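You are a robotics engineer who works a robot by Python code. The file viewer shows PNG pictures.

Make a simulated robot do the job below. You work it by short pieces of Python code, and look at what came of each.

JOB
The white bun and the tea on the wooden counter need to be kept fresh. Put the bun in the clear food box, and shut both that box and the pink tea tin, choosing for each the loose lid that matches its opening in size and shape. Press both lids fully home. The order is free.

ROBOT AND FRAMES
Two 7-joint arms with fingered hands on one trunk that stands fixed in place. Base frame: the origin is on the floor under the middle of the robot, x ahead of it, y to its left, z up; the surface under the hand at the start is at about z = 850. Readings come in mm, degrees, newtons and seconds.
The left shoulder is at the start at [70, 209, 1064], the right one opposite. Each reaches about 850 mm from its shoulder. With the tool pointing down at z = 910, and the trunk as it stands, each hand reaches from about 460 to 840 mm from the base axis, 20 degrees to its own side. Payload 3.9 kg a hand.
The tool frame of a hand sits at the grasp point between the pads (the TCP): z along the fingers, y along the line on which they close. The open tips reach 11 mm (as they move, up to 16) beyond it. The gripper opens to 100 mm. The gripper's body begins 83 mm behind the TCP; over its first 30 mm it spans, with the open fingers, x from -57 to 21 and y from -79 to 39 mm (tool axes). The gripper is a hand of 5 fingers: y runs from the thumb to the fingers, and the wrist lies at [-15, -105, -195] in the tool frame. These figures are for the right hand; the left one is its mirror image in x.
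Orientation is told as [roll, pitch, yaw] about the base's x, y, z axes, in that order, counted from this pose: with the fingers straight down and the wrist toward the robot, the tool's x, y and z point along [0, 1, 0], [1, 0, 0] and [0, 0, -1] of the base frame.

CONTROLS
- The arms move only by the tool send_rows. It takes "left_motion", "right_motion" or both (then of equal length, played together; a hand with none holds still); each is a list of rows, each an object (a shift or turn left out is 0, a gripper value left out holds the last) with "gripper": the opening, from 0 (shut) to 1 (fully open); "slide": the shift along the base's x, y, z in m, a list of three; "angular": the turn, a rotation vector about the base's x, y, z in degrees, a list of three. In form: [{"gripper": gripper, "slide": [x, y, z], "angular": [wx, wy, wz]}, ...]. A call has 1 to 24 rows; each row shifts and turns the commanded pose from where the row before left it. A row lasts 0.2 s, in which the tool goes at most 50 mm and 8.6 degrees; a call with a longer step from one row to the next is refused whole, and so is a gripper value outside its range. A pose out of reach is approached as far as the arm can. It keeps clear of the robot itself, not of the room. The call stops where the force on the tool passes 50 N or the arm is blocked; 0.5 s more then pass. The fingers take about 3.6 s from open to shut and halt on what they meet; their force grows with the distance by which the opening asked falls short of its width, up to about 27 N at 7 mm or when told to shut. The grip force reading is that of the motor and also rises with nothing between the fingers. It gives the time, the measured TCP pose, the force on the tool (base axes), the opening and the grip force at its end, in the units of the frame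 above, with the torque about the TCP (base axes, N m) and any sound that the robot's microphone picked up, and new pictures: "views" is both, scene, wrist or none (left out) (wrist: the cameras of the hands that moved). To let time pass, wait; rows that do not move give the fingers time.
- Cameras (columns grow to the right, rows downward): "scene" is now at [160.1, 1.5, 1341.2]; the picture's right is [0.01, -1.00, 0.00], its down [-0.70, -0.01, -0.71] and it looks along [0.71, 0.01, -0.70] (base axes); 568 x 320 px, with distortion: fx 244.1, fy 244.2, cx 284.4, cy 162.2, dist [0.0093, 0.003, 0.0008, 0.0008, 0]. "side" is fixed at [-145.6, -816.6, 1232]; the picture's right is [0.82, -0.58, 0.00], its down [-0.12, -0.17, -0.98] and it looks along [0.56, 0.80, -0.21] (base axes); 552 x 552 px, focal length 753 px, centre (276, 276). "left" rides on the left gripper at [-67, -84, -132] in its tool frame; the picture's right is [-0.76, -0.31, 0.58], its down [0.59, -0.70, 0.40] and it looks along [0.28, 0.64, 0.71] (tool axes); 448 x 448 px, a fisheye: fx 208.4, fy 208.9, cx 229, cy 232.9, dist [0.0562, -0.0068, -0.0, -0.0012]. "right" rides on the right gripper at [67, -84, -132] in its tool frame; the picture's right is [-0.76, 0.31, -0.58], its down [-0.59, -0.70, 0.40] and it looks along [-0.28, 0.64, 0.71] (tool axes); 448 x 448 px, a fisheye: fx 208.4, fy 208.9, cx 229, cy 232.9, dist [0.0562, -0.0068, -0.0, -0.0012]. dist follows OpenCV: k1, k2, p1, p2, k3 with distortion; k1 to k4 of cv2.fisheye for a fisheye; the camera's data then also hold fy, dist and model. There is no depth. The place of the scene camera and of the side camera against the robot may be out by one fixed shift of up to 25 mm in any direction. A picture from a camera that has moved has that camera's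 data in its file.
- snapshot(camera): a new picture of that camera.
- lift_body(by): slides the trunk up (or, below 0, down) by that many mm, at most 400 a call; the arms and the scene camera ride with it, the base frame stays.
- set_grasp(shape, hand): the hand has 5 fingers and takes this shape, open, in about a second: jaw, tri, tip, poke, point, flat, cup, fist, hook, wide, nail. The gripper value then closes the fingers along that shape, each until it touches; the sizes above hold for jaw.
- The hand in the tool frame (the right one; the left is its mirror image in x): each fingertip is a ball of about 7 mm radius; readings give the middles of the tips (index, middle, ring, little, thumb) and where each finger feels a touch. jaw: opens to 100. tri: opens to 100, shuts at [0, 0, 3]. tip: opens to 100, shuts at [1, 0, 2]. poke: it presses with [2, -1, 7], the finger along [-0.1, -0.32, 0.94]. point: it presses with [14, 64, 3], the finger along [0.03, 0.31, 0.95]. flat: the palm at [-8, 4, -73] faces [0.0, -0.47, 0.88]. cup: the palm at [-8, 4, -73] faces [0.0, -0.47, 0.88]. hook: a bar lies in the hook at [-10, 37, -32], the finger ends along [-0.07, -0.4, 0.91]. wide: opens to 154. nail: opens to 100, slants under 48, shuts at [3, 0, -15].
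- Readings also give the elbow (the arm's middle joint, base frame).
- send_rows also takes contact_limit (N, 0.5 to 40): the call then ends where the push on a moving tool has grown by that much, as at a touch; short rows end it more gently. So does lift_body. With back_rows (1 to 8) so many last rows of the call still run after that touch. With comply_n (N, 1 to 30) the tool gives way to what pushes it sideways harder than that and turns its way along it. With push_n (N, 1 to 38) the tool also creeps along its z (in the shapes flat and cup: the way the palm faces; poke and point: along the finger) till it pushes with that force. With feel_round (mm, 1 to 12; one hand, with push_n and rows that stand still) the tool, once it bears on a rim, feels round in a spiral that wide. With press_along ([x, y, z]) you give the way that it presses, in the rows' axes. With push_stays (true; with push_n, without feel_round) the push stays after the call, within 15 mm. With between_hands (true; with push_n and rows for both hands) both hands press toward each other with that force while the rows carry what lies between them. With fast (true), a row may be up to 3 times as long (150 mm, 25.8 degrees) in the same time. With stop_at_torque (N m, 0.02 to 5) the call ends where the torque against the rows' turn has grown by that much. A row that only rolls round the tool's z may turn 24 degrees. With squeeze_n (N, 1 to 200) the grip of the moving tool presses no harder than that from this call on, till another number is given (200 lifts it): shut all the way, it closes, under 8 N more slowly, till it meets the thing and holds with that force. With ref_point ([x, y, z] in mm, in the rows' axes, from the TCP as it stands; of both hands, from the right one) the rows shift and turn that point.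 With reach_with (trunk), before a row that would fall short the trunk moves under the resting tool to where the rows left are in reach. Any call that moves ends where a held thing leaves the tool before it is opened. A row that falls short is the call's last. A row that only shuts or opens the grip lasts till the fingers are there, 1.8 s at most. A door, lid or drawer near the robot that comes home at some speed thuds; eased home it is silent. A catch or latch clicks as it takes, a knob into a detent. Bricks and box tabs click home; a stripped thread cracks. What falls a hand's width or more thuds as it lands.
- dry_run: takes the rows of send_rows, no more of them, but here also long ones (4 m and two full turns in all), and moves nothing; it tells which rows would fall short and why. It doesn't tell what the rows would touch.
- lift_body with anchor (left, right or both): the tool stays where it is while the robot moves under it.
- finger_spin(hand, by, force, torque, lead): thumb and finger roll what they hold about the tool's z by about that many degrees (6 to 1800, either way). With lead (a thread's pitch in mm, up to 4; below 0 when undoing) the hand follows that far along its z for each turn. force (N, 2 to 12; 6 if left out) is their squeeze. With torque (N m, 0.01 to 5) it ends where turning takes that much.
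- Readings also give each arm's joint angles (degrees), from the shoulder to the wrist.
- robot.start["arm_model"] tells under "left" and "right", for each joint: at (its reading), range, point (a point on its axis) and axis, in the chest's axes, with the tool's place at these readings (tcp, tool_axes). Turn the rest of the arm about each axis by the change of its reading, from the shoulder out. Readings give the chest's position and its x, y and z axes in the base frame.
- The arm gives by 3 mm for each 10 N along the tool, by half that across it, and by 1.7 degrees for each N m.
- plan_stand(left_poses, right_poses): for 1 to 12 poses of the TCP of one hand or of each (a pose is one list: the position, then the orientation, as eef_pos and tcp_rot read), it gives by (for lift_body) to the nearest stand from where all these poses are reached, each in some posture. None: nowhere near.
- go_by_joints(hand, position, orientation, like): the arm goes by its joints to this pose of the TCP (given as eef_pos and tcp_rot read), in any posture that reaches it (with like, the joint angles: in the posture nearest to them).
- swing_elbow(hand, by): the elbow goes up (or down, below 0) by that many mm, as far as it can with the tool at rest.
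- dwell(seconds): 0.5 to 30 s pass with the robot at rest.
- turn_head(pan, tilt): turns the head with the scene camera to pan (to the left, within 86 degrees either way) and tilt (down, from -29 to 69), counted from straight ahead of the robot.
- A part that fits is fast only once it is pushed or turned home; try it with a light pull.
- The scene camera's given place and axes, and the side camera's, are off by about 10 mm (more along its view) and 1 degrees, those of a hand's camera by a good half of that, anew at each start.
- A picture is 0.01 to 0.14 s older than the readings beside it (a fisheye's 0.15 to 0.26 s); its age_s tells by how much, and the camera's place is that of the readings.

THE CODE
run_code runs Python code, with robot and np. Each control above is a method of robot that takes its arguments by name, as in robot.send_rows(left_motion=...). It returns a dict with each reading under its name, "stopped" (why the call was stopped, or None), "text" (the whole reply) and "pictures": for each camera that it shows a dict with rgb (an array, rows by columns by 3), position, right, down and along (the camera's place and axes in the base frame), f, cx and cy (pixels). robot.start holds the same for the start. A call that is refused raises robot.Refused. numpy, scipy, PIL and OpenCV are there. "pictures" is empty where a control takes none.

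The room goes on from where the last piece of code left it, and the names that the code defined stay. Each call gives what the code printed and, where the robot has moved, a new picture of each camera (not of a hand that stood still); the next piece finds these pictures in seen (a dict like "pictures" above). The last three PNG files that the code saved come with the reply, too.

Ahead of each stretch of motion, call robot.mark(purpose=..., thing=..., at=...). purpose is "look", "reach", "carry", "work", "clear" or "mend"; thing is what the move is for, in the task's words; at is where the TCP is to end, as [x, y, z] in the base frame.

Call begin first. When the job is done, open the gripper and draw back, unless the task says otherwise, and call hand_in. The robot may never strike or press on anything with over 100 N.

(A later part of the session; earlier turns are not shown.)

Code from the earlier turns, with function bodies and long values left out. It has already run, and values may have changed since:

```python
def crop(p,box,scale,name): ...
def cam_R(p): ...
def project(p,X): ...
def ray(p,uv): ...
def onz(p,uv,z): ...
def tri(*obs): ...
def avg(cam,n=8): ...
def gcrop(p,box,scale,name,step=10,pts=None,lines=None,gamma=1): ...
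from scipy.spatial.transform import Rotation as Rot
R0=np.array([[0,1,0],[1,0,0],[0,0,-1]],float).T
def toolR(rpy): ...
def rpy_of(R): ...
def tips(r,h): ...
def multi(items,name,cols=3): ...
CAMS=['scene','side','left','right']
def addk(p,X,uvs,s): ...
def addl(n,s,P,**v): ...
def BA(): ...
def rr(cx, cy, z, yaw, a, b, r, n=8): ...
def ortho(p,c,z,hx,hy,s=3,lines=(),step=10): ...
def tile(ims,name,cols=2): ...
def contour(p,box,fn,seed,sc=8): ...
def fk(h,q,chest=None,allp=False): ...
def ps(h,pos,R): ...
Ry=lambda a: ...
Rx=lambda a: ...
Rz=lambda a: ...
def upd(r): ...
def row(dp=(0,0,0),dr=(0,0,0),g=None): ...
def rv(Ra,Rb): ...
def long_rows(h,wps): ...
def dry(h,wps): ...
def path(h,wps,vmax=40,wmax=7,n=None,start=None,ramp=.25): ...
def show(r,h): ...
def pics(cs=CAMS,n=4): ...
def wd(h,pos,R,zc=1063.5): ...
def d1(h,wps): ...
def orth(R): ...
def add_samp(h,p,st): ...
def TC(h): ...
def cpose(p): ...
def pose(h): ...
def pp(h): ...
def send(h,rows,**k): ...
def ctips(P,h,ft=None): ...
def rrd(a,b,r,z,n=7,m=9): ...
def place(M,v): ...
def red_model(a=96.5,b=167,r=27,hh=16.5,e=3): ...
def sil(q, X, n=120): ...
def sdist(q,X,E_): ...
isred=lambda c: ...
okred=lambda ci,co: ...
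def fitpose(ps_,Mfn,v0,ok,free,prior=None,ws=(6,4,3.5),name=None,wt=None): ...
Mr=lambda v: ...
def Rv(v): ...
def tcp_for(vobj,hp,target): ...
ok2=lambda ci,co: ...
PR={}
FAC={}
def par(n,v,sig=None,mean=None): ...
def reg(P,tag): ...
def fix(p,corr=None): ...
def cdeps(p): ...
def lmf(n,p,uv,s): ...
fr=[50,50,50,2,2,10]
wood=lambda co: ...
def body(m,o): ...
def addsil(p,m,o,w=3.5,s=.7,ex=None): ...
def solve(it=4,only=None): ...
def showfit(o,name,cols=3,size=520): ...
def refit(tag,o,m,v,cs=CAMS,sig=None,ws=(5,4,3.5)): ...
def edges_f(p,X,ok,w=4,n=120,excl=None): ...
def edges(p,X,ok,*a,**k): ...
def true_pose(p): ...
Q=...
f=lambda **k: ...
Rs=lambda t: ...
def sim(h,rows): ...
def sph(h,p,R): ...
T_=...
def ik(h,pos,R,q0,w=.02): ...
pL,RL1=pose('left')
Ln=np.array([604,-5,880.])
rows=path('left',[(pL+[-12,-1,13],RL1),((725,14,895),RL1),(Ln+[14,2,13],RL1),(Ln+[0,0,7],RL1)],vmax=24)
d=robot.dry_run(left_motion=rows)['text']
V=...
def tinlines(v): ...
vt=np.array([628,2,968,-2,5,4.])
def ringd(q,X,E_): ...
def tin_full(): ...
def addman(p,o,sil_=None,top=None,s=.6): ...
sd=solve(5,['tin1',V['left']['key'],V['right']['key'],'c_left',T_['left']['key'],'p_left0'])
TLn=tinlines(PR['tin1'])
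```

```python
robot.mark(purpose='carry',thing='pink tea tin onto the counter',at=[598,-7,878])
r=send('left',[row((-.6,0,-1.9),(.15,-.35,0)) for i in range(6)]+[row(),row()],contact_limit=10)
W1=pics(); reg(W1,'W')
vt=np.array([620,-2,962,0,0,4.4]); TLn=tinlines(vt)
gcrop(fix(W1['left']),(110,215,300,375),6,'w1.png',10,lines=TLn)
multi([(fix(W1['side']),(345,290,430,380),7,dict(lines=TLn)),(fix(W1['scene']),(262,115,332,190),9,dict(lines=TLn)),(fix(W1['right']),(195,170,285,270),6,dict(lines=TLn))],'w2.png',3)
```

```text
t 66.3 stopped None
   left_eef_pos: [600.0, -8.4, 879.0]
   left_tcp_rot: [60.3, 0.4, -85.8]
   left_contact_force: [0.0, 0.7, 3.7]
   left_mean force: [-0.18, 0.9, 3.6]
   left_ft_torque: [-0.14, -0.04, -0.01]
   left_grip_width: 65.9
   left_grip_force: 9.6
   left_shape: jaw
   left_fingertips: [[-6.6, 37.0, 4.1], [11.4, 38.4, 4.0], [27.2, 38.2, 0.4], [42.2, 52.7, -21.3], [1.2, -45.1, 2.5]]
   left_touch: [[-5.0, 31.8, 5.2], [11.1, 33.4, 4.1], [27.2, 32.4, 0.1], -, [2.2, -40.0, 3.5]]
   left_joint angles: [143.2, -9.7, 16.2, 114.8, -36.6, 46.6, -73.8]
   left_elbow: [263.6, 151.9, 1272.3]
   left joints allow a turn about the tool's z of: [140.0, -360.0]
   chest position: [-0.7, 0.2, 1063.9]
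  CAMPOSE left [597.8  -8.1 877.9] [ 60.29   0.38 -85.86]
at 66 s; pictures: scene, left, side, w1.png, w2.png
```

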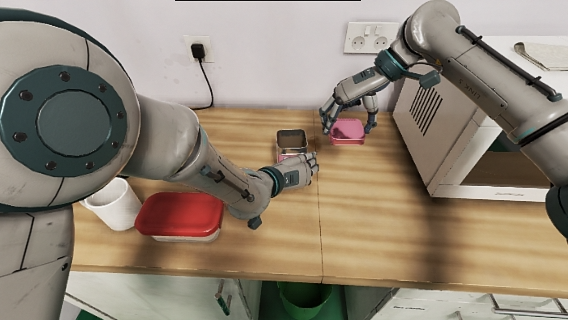

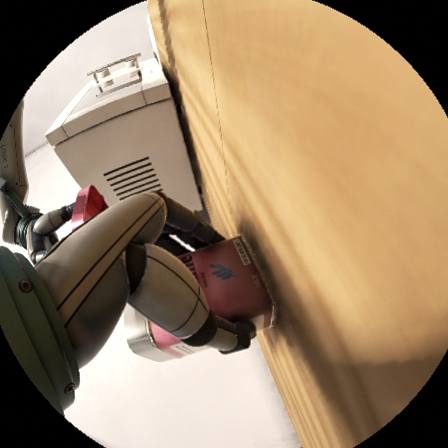

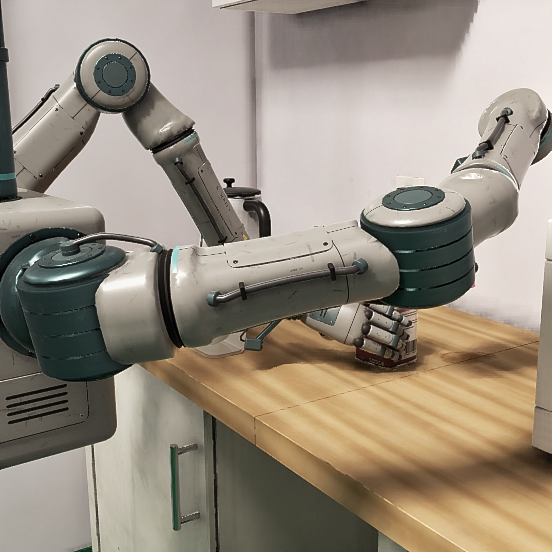

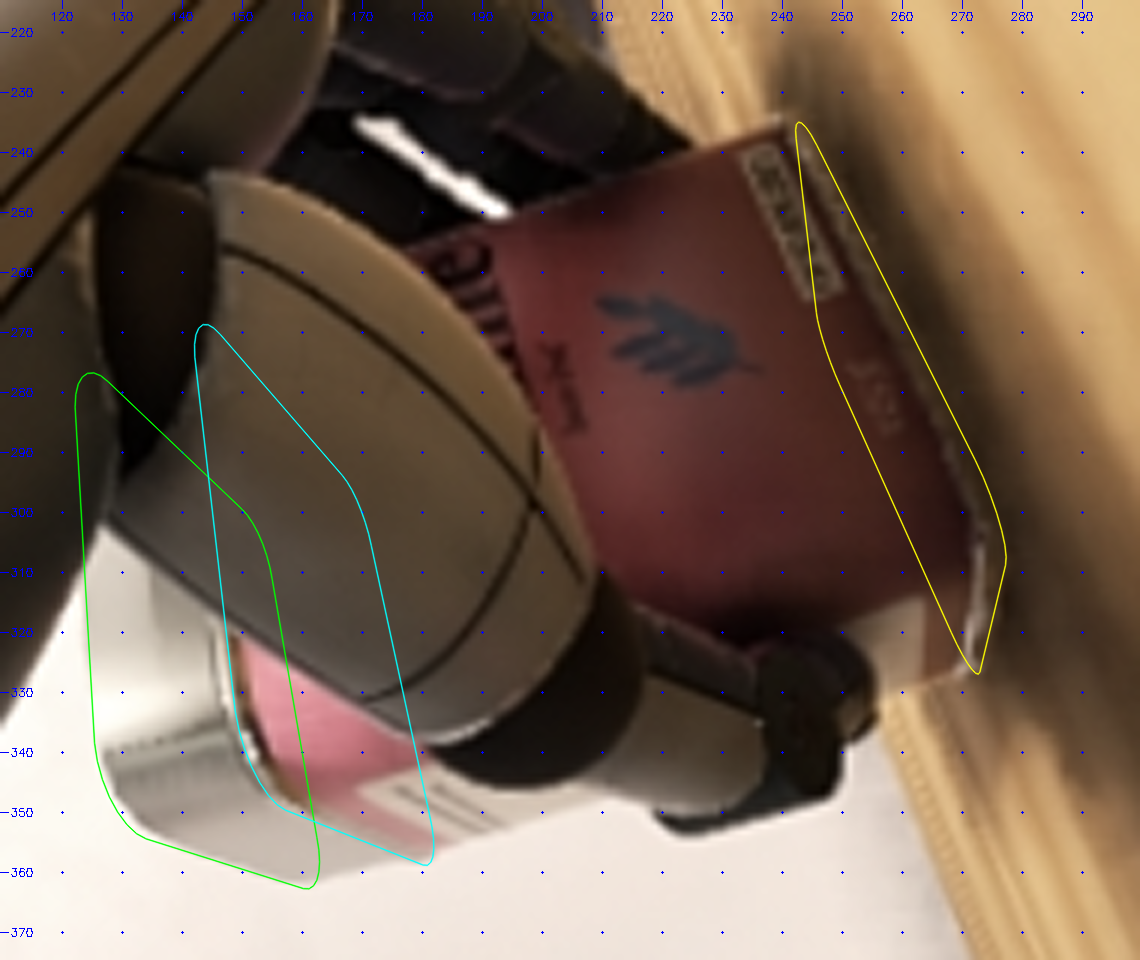

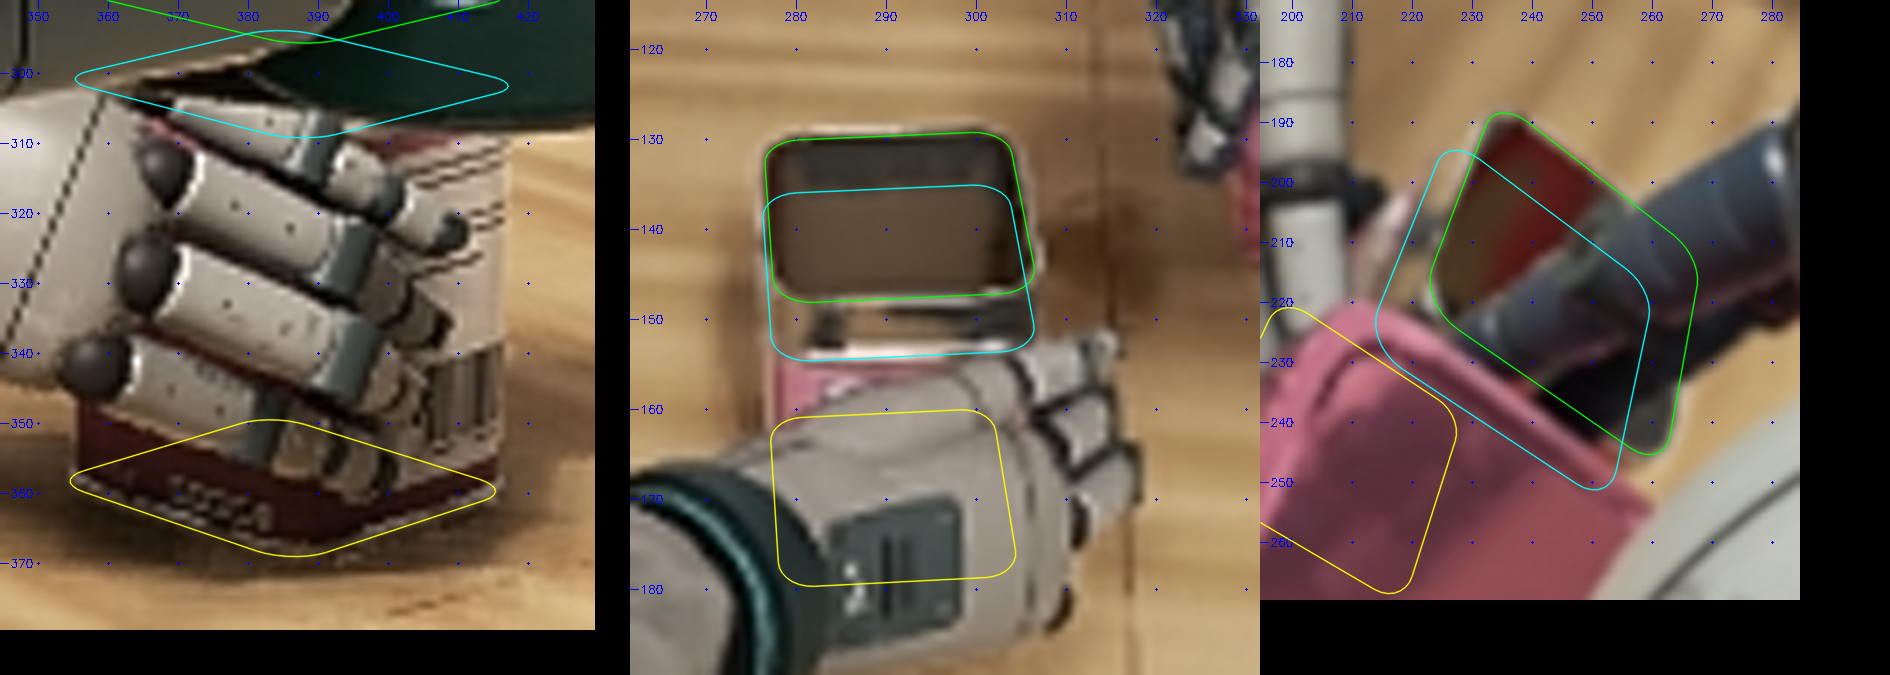

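```python
par('tin2',vt,[50,50,1,1,1,10])
addman(W1['left'],'tin2',sil_=[(124.3,311),(125,322),(126.7,340),(129,348),(133.5,353.3),(142,357),(152,360),(160,361.6),(170,360),(195,353.2),(260,330.8),(268,327.5),(273,319),(274.3,306),(236,235.8),(227,238.7),(211,244.3)])
addman(W1['side'],'tin2',sil_=[(355.5,350),(355.3,356),(416,350),(416.5,330),(417.4,312)])
addman(W1['scene'],'tin2',top=[(283,129.3),(298,128.7),(276.1,133),(276.7,143),(304.3,132),(306.4,142),(284,147.9),(298,147.2)],s=.4)
addman(W1['right'],'tin2',top=[(229.7,196),(226,207),(222.9,216),(243,191.7),(255,201.3),(264,236),(254,243.5)])
par('pink2',[597,-125.5,1013,0,0,-1],fr)
for w in(6,4,3.5):
    for c in('scene','right'): addsil(W1[c],'pink','pink2',w=w)
    sd=solve(3,['tin2','pink2',W1['left']['key'],W1['right']['key']])
for n in sd: print(n,PR[n].round(2),sd[n].round(2))
def inhand(o,p):
    a,R=true_pose(p); return (R.T@(PR[o][:3]-a)).round(2),Rot.from_matrix(R0@R.T@Rv(PR[o])).as_euler('zyx',degrees=True).round(2)
print(inhand('pink1',Q['right']),inhand('pink2',W1['right']))
t2=PR['tin2']; vv=PR['pink2'].copy(); vv[3:5]=0
tp,tR=tcp_for(vv,cpose(W1['right']),[t2[0],t2[1],962.3+18.5+8,0,0,t2[5]]); print(tp,rpy_of(tR))
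robot.mark(purpose='carry',thing='pink lid onto the tea tin',at=[float(tp[0]),float(tp[1]),961])
rows=path('right',[(tp+[-4,-22,13],tR),(tp,tR)],vmax=24)
d=robot.dry_run(right_motion=rows)['text']; print(len(rows),d)
if d.startswith('every'):
    r=send('right',rows)
    X1=pics(); reg(X1,'X')
```

```text
cost 27.3
cost 21.7
cost 21.4
tin2 [620.84  -2.15 962.34  -0.6    0.36   4.43] [0.5  0.42 0.46 0.28 0.38 0.64]
pink2 [ 598.04 -125.26 1012.04    0.09    0.24   -0.08] [0.52 0.41 0.56 0.87 0.72 0.53]
p_left[148, 22, 295] [-0.08  0.19 -0.27  0.04  0.02 -0.02] [0.5  0.49 0.47 0.11 0.11 0.12]
p_rightW [ 0.69 -0.1   0.43  0.01 -0.07  0.01] [0.37 0.52 0.5  0.11 0.09 0.12]
(array([ 0.45, -1.04, -3.55]), array([-1.22, -0.06, -1.03])) (array([ 0.4 , -0.69, -2.01]), array([-89.69,  -0.34,   0.21]))
[620.47909104  -2.0928523  986.54255712] [ 0.09617659  0.28155325 94.14619228]
8 every row is in reach
right fingertips at the last pose, as now bent (base frame): [[608.0, 42.0, 985.0], [626.0, 43.0, 984.0], [645.0, -19.0, 1043.0], [653.0, -17.0, 1050.0], [623.0, -48.0, 985.0]]
t 68.3 stopped None
   right_eef_pos: [618.7, -3.0, 986.9]
   right_tcp_rot: [-0.2, 0.4, 94.3]
   right_contact_force: [-0.9, 0.5, -0.2]
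   right_ft_torque: [0.01, 0.04, 0.02]
   right_grip_width: 76.1
   right_grip_force: 18.1
   right_shape: tri
   right_fingertips: [[8.9, 44.8, 3.0], [-9.2, 44.7, 3.6], [-23.3, -18.6, -55.1], [-31.9, -16.7, -62.2], [0.3, -46.2, 2.4]]
   right_touch: [[8.9, 40.8, 1.6], [-9.2, 41.2, 4.1], -, -, [0.5, -41.0, 3.0]]
   right_joint angles: [99.5, 16.5, 94.8, 49.3, -25.7, -99.6, -29.1]
   right_elbow: [350.8, -260.3, 1112.9]
   right joints allow a turn about the tool's z of: [170.0, -10.0]
   chest position: [-0.7, 0.2, 1064.1]
  CAMPOSE right [620.4  -3.2 986.7] [-0.15  0.36 94.44]
at 68 s; pictures: scene, right, side
```

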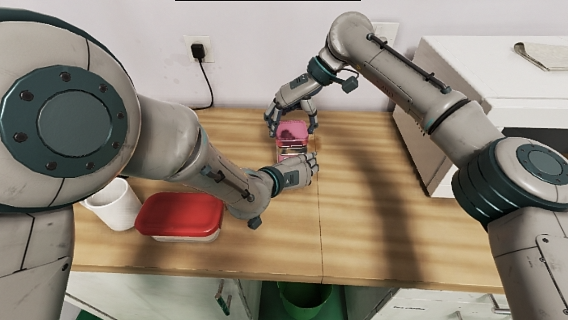

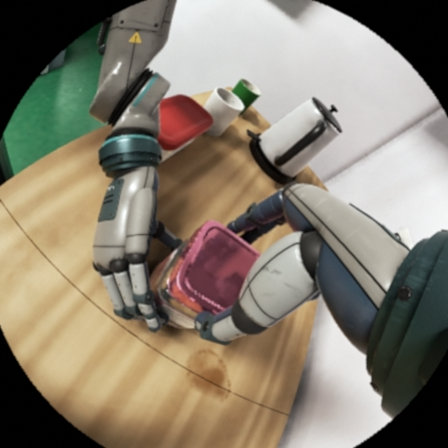

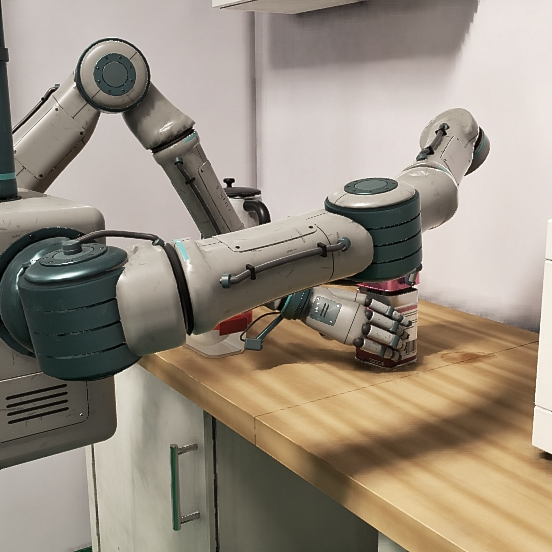

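```python
par('pink3',[620.5,-3.3,989,0,0,4.5],fr)
for w in(5,4,3.5):
    for c in CAMS: addsil(X1[c],'pink','pink3',w=w)
    sd=solve(3,['pink3',X1['right']['key']])
for n in sd: print(n,PR[n].round(2),sd[n].round(2))
print(X1['left']['key'],W1['left']['key'],X1['left']['position'],W1['left']['position'],inhand('pink3',X1['right']))
def pinklines(v): return [place(rr(0,0,z,0,75.2,75.2,13.3),v) for z in (-.5,-18.5)]
Z=tinlines(PR['tin2'])[:2]+pinklines(PR['pink3'])
bx=[('left',(75,290,205,400),5),('right',(145,205,275,345),4),('scene',(262,105,332,170),9),('side',(345,265,430,325),7)]
multi([(fix(X1[c]),b,s,dict(lines=Z,step=0)) for c,b,s in bx],'a.png',2)
multi([(fix(X1[c]),b,s,dict(step=10)) for c,b,s in bx],'b.png',2)
```

```text
cost 15.9
cost 13.1
cost 12.7
pink3 [619.87  -2.91 988.52   0.8   -2.12   4.25] [0.44 0.29 0.47 0.82 0.69 0.42]
p_rightX [ 0.44 -0.61  0.67 -0.08 -0.06  0.01] [0.41 0.44 0.52 0.11 0.11 0.12]
p_left[148, 22, 295] p_left[148, 22, 295] [445.4  65.7 885.6] [444.7  64.6 885.5] (array([ 0.63, -0.89, -1.68]), array([-90.23,  -1.06,  -1.95]))
at 68 s; pictures: a.png, b.png
```

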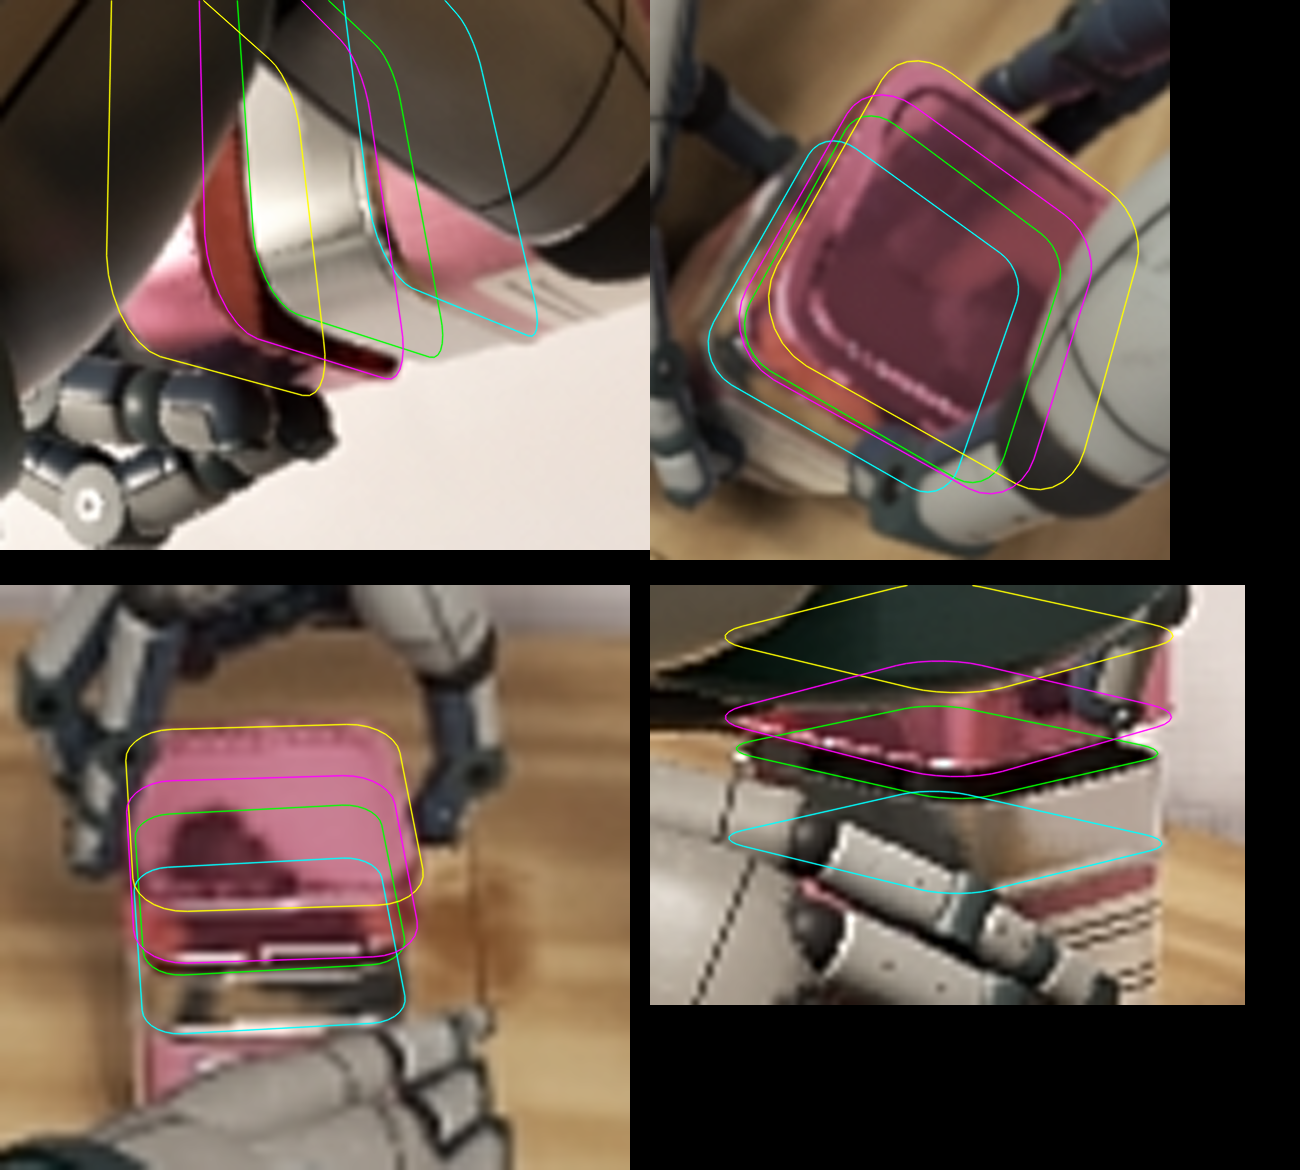

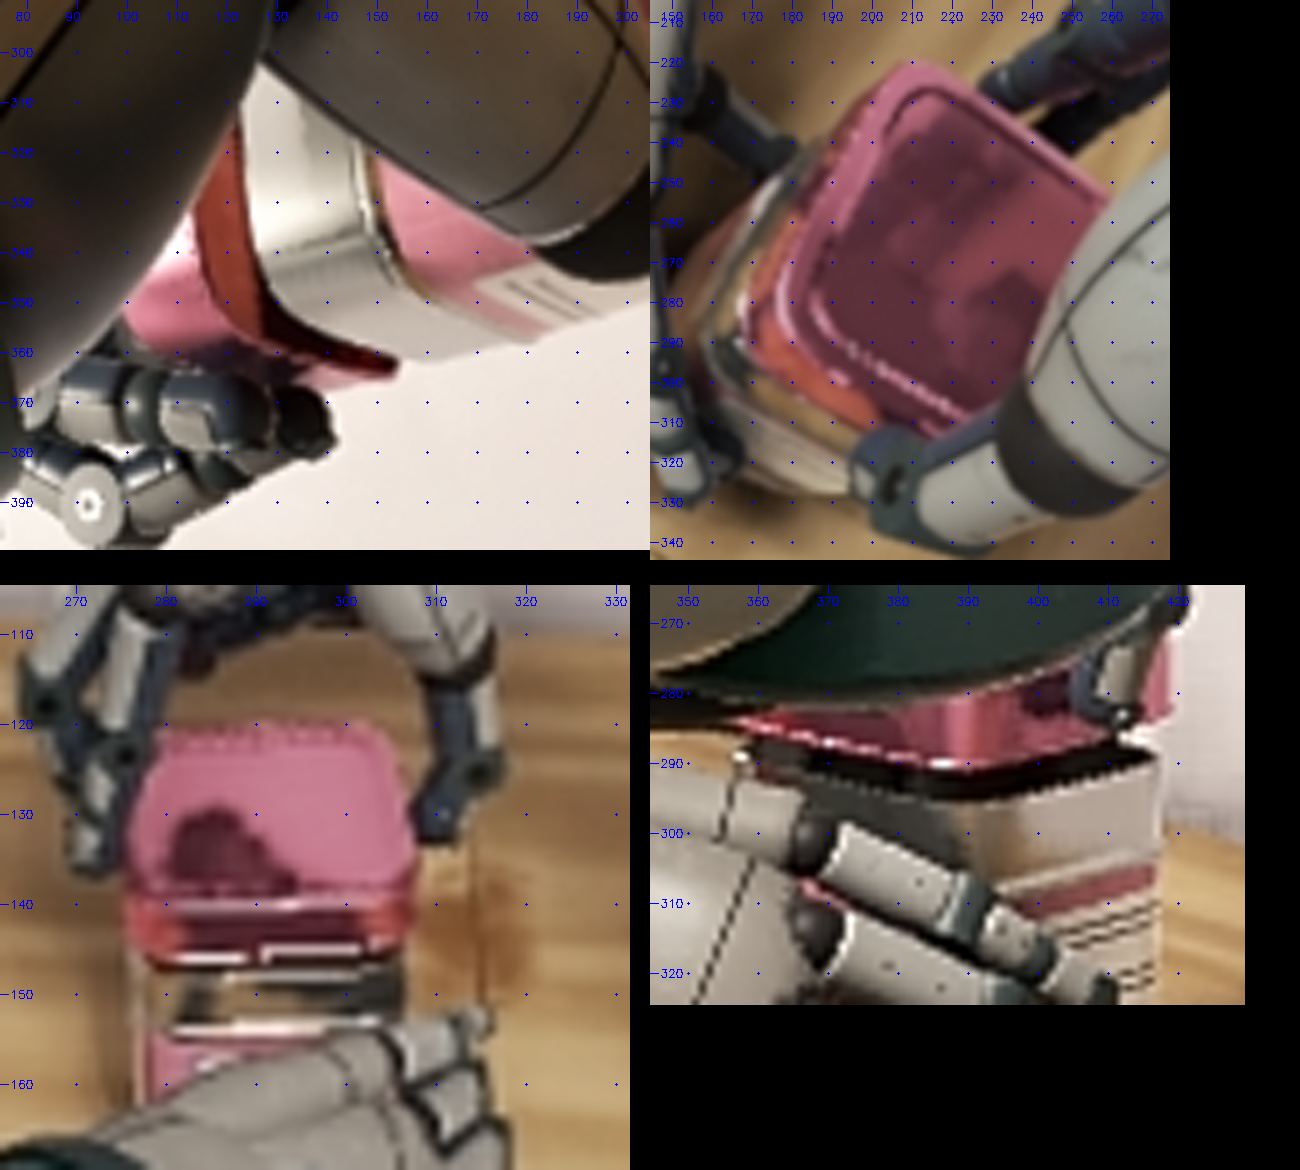

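```python
par('p_leftX',np.zeros(6),[.8]*3+[.15]*3); X1['left']['key']='p_leftX'
FAC.pop('s_%d_pink3'%id(X1['left']),None)
par('d_pink',[75.5,13,17.5],[.7,1.5,1])
def addring(p,o,k,pts_,s=.5):
    e=np.array(pts_,float)
    FAC['r_%d_%s_%d'%(id(p),o,k)]=(cdeps(p)+[o,'d_pink'],lambda:ringd(fix(p),place(rr(0,0,-PR['d_pink'][2] if k else -.5,0,PR['d_pink'][0]-(0 if k else 1),PR['d_pink'][0]-(0 if k else 1),PR['d_pink'][1]),PR[o]),e)/s)
addring(X1['left'],'pink3',1,[(112.7,333),(114.3,343),(117.5,351.5),(124,357.5),(135,361.3),(146,364.3),(153,365.5),(154.3,362.5)])
addring(X1['left'],'pink3',0,[(99.5,352),(102,358.5)])
addring(X1['side'],'pink3',1,[(357.5,284.5),(365,286.6),(378,289.5),(388,291),(398,289.6),(416,284.3),(418.7,282.5)])
addring(X1['scene'],'pink3',0,[(283,119.9),(298,119.3),(275.3,137),(307.9,136)],.4)
addring(X1['scene'],'pink3',1,[(283,146.6),(297,145.8)],.4)
addring(X1['right'],'pink3',1,[(166.3,283),(169,292),(180,301),(195,310),(172,267),(186,240)],.7)
addman(X1['left'],'tin2',top=[(122.6,314),(123.8,326),(125.6,340),(128,348),(133,353.5),(142,357.3),(152,360.3),(160,361.6)],s=.5)
addman(X1['side'],'tin2',top=[(357,289),(372,293.2),(388,295.5),(403,293),(417.3,289)],s=.5)
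sd=solve(5,['tin2','pink3','d_pink','s_tin','p_leftX',X1['right']['key'],W1['left']['key'],W1['right']['key']])
for n in sd: print(n,PR[n].round(2),sd[n].round(2))
print('skirt centre',place(np.array([[0,0,-17.5]]),PR['pink3']).round(2))
```

```text
cost 98.7
tin2 [620.83  -1.77 961.95  -0.66   0.27   4.01] [0.4  0.33 0.31 0.25 0.32 0.5 ]
pink3 [619.82  -2.84 988.61   0.02  -1.76   4.33] [0.4  0.33 0.37 0.42 0.34 0.38]
d_pink [75.56 13.3  17.91] [0.43 0.87 0.39]
s_tin [ 69.83  10.27 109.34] [0.27 0.78 0.39]
p_leftX [ 0.41 -0.05  0.32 -0.02 -0.03 -0.01] [0.55 0.59 0.66 0.13 0.14 0.14]
p_rightX [ 0.42 -0.54  0.75 -0.07 -0.05  0.01] [0.43 0.41 0.5  0.11 0.1  0.12]
p_left[148, 22, 295] [ 0.12  0.37 -0.19  0.05 -0.01 -0.01] [0.44 0.47 0.46 0.11 0.11 0.12]
p_rightW [ 0.65 -0.06  0.43 -0.01 -0.07  0.02] [0.34 0.34 0.45 0.09 0.09 0.11]
skirt centre [[620.35  -2.79 971.12]]
at 68 s; pictures: none, as the robot has not moved
```

```python
rows=[row((1.0,1.0,-2),(-.4,1.8,-.2))]+[row((0,0,-2.5)) for i in range(10)]
r=send('right',rows,contact_limit=5)
print(r['left_contact_force'])
v=PR['pink3'].copy(); v[:2]+=1; v[3:5]=0; v[2]+=pose('right')[0][2]-986.7
Y1=pics(); reg(Y1,'Y')
Z=tinlines(PR['tin2'])[:2]+pinklines(v)
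multi([(fix(Y1[c]),b,s,dict(step=10)) for c,b,s in bx],'y.png',2)
```

```text
t 70.1 stopped stopped in row 7 (right hand): the force on the tool changed by as much as was asked; the commanded pose now lies on the row's line, as far along as the tool got
   right_eef_pos: [621.5, -2.3, 979.0]
   right_tcp_rot: [1.4, 0.2, 94.4]
   right_contact_force: [-1.1, 0.9, 0.3]
   right_ft_torque: [-0.01, 0.01, 0.01]
   right_grip_width: 76.1
   right_grip_force: 18.2
   right_shape: tri
   right_fingertips: [[8.9, 44.8, 3.0], [-9.2, 44.7, 3.6], [-23.3, -18.6, -55.1], [-31.9, -16.7, -62.2], [0.3, -46.2, 2.4]]
   right_touch: [[9.4, 40.6, 2.1], [-8.6, 41.4, 4.1], -, -, [-0.2, -41.9, 3.0]]
   right_joint angles: [98.9, 14.5, 94.2, 45.7, -23.9, -101.2, -29.5]
   right_elbow: [354.6, -251.9, 1107.7]
   right joints allow a turn about the tool's z of: [170.0, -10.0]
   chest position: [-0.6, -0.0, 1064.0]
   stopped in row 7 (right hand): the force on the tool changed by as much as was asked; the commanded pose now lies on the row's line, as far along as the tool got
  CAMPOSE right [622.9  -1.7 977.1] [ 1.5   0.21 94.45]
[1.2, 0.1, 1.1]
at 70 s; pictures: scene, right, side, y.png
```

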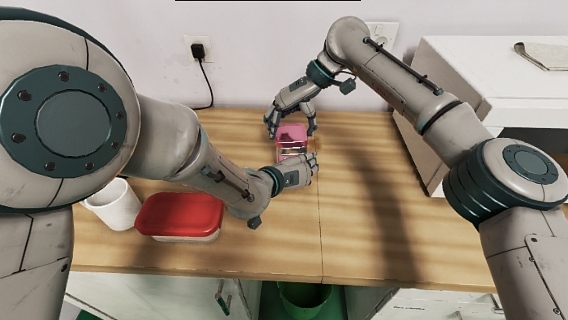

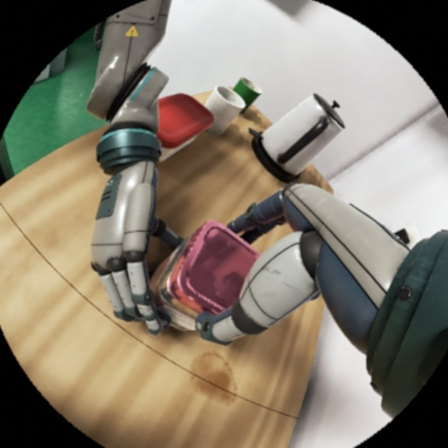

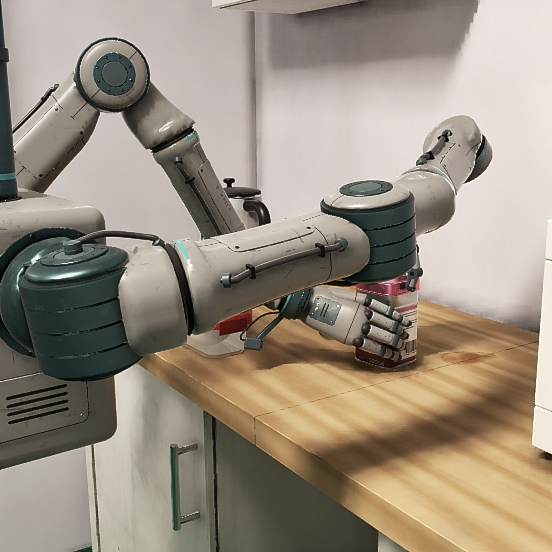

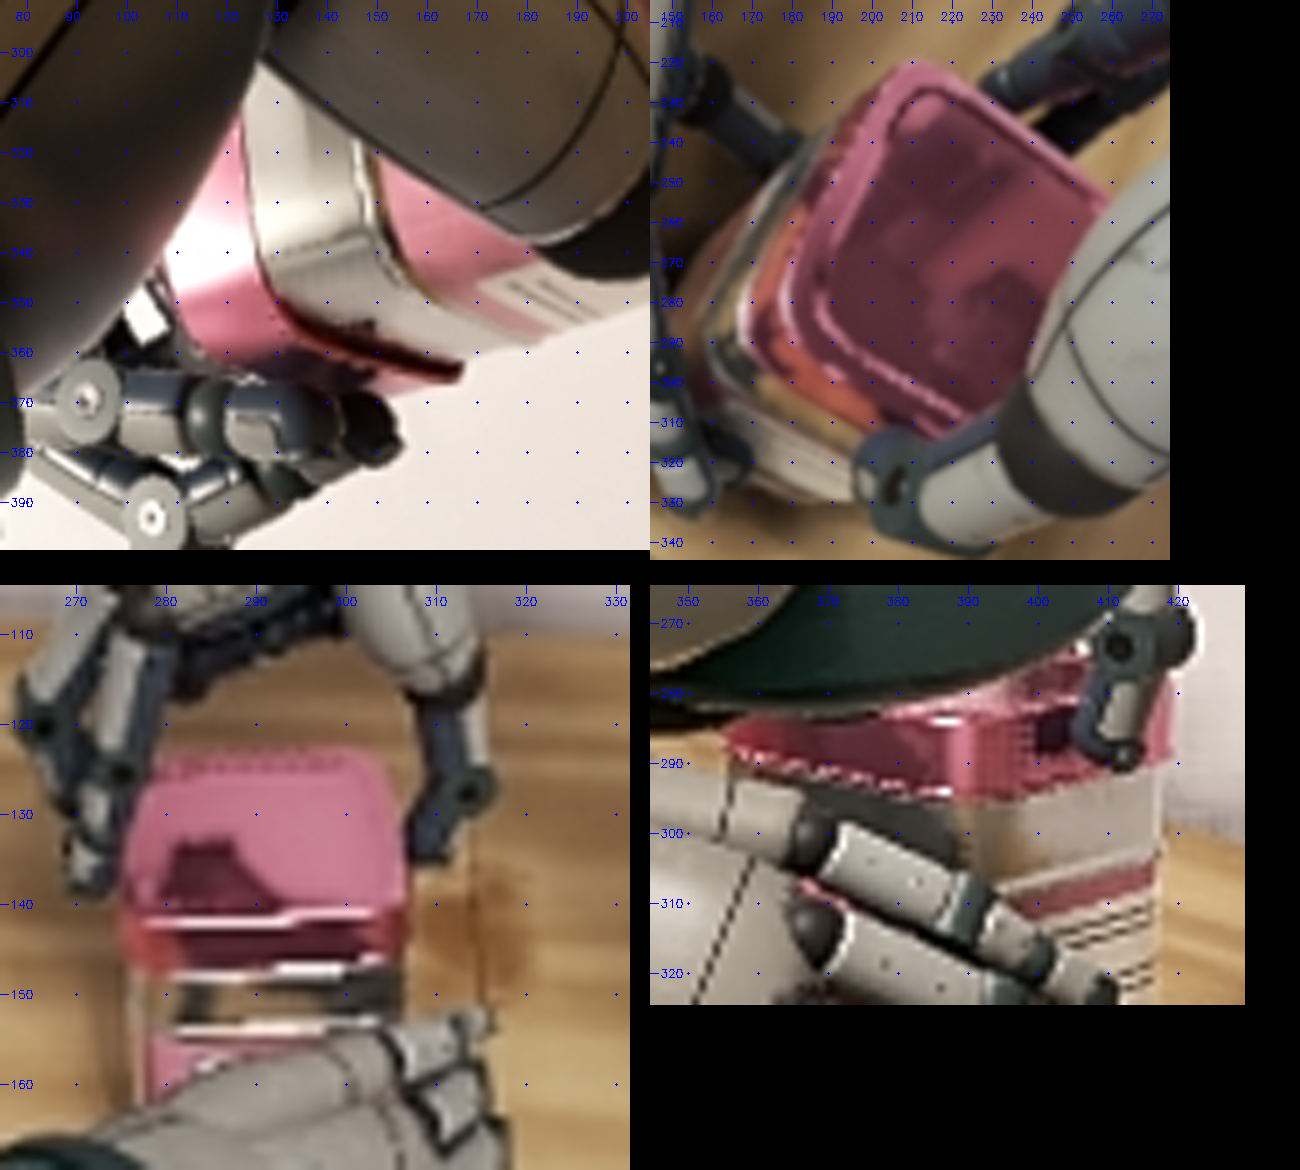

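```python
for k in('position','right','down','along'): Y1['left'][k]=X1['left'][k]
Y1['left'].pop('R_',None); Y1['left']['key']='p_leftX'
par('pink4',v,fr)
addring(Y1['left'],'pink4',1,[(122.8,314),(124,326),(126,339),(129,349),(134,356),(146,361),(158,364.7),(165.5,366.5),(167.2,363.5)])
addring(Y1['left'],'pink4',0,[(107.5,341),(110.5,352),(114,359.5)])
addring(Y1['side'],'pink4',1,[(356,288.5),(365,291),(377,293.6),(388,295.3),(398,294.3),(417,289.7),(418.8,288)])
addring(Y1['scene'],'pink4',0,[(283,123.1),(298,122.4),(274.9,139),(307.2,138)],.4)
addring(Y1['scene'],'pink4',1,[(283,148.6),(297,147.8)],.4)
for w in(4.5,3.5):
    for c in('scene','right'): addsil(Y1[c],'pink','pink4',w=w)
    sd=solve(3,['pink4',Y1['right']['key']])
print(PR['pink4'].round(2),sd['pink4'].round(2),PR['tin2'].round(2))
```

```text
cost 29.0
cost 27.0
[623.82  -0.54 979.12  -0.94   0.55   4.84] [0.39 0.3  0.24 0.38 0.39 0.4 ] [620.83  -1.77 961.95  -0.66   0.27   4.01]
at 70 s; pictures: none, as the robot has not moved
```

```python
r=send('right',[row((-1.3,-.55,.8),(0,0,-.2)),row((-1.3,-.55,0),(0,0,-.2))])
Y2=pics(); reg(Y2,'Y2')
for k in('position','right','down','along'): Y2['left'][k]=X1['left'][k]
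Y2['left']['key']='p_leftX'
multi([(fix(Y2[c]),b,s,dict(step=10)) for c,b,s in bx],'y2.png',2)
```

```text
t 71.0 stopped None
   right_eef_pos: [619.1, -3.2, 978.7]
   right_tcp_rot: [2.0, 0.8, 93.9]
   right_contact_force: [0.6, 0.6, 0.3]
   right_ft_torque: [-0.04, 0.02, 0.02]
   right_grip_width: 76.1
   right_grip_force: 18.2
   right_shape: tri
   right_fingertips: [[8.9, 44.8, 3.0], [-9.2, 44.7, 3.6], [-23.3, -18.6, -55.1], [-31.9, -16.7, -62.2], [0.3, -46.2, 2.4]]
   right_touch: [[9.0, 41.0, 2.0], [-8.9, 41.3, 4.2], -, -, [-0.3, -41.2, 2.8]]
   right_joint angles: [99.2, 15.3, 93.8, 47.2, -23.9, -101.0, -28.2]
   right_elbow: [356.1, -257.5, 1114.7]
   right joints allow a turn about the tool's z of: [170.0, -10.0]
   chest position: [-0.4, 0.1, 1064.1]
  CAMPOSE right [619.2  -2.2 977.5] [ 2.11  0.69 93.98]
at 71 s; pictures: scene, right, side, y2.png
```

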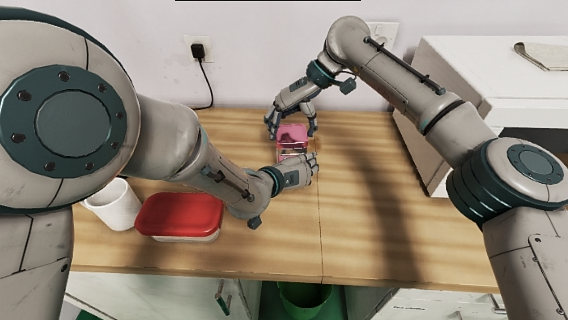

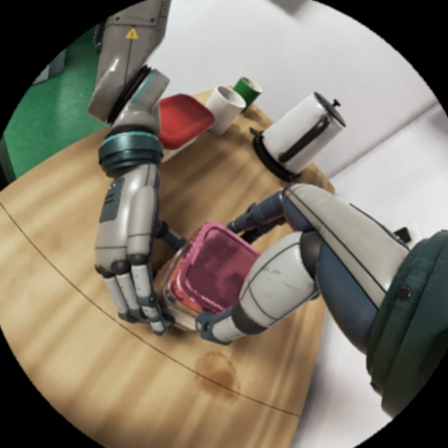

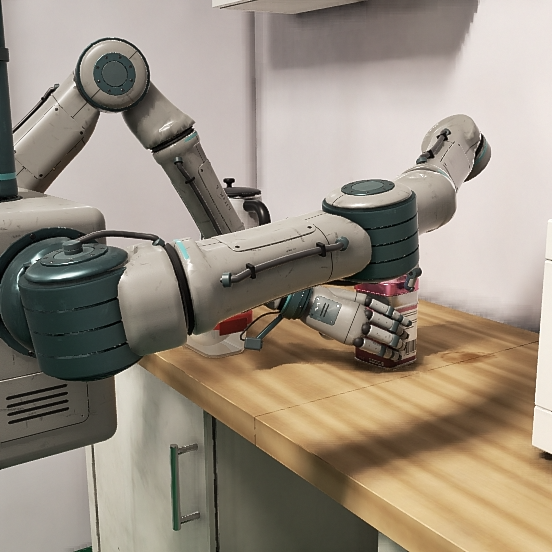

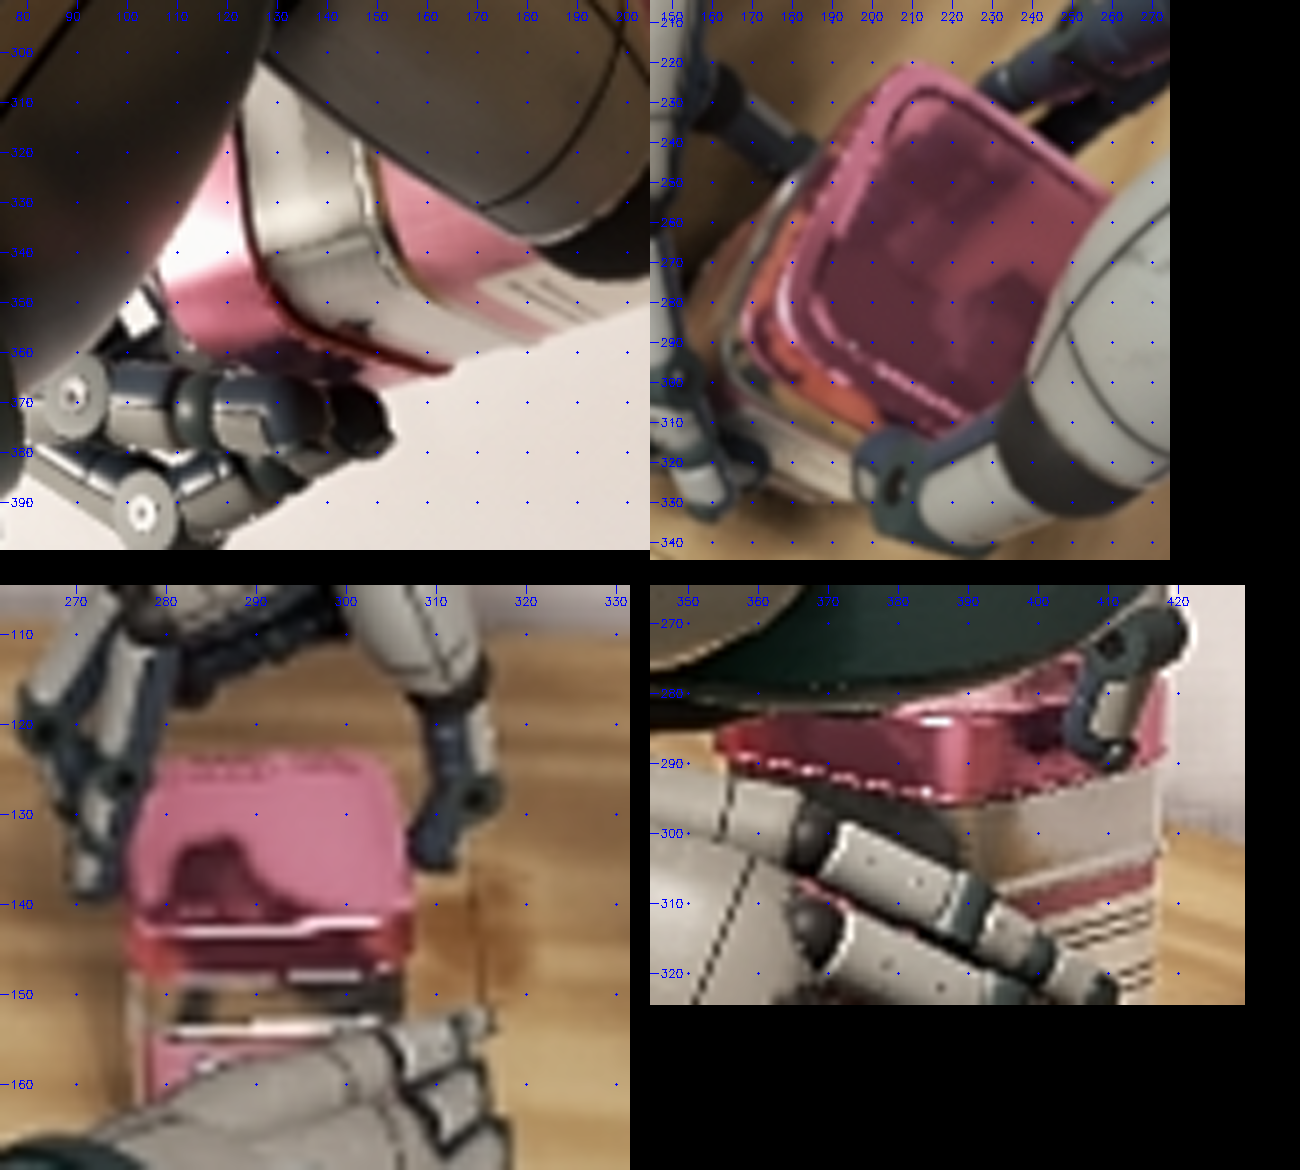

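```python
robot.mark(purpose='work',thing='pink lid on the tea tin',at=[619.5,-2.2,961])
r=send('right',[row() for i in range(7)],push_n=20)
print(r['left_contact_force'],r.get('left_touch'))
Y3=pics(); reg(Y3,'Y3')
multi([(fix(Y3[c]),b,s,dict(step=10)) for c,b,s in bx],'y3.png',2)
```

```text
t 72.7 stopped None
   right_eef_pos: [616.5, -1.6, 968.0]
   right_tcp_rot: [1.4, 0.2, 93.8]
   right_contact_force: [0.0, -2.7, 17.6]
   right_mean force: [-0.46, -1.64, 11.23]
   right_ft_torque: [-0.05, -0.02, 0.04]
   right_grip_width: 75.4
   right_grip_force: 18.3
   right_shape: tri
   right_fingertips: [[8.9, 44.8, 3.0], [-9.2, 44.7, 3.6], [-23.3, -18.6, -55.1], [-31.9, -16.7, -62.2], [0.3, -46.2, 2.4]]
   right_touch: [[8.6, 39.9, 1.5], [-8.4, 40.0, 4.4], -, -, [-0.3, -40.7, 3.8]]
   right_joint angles: [98.2, 16.6, 93.2, 49.6, -25.1, -98.0, -29.7]
   right_elbow: [351.7, -264.1, 1107.7]
   right joints allow a turn about the tool's z of: [170.0, -20.0]
   chest position: [-0.8, -0.3, 1064.9]
  CAMPOSE right [618.1  -1.2 967.9] [ 1.49  0.23 93.77]
[2.4, -0.1, -0.9] [[-5.8, 31.9, 5.5], [10.8, 32.6, 4.1], [27.6, 32.8, 0.1], None, [0.0, -39.9, 3.3]]
at 73 s; pictures: scene, right, side, y3.png
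```

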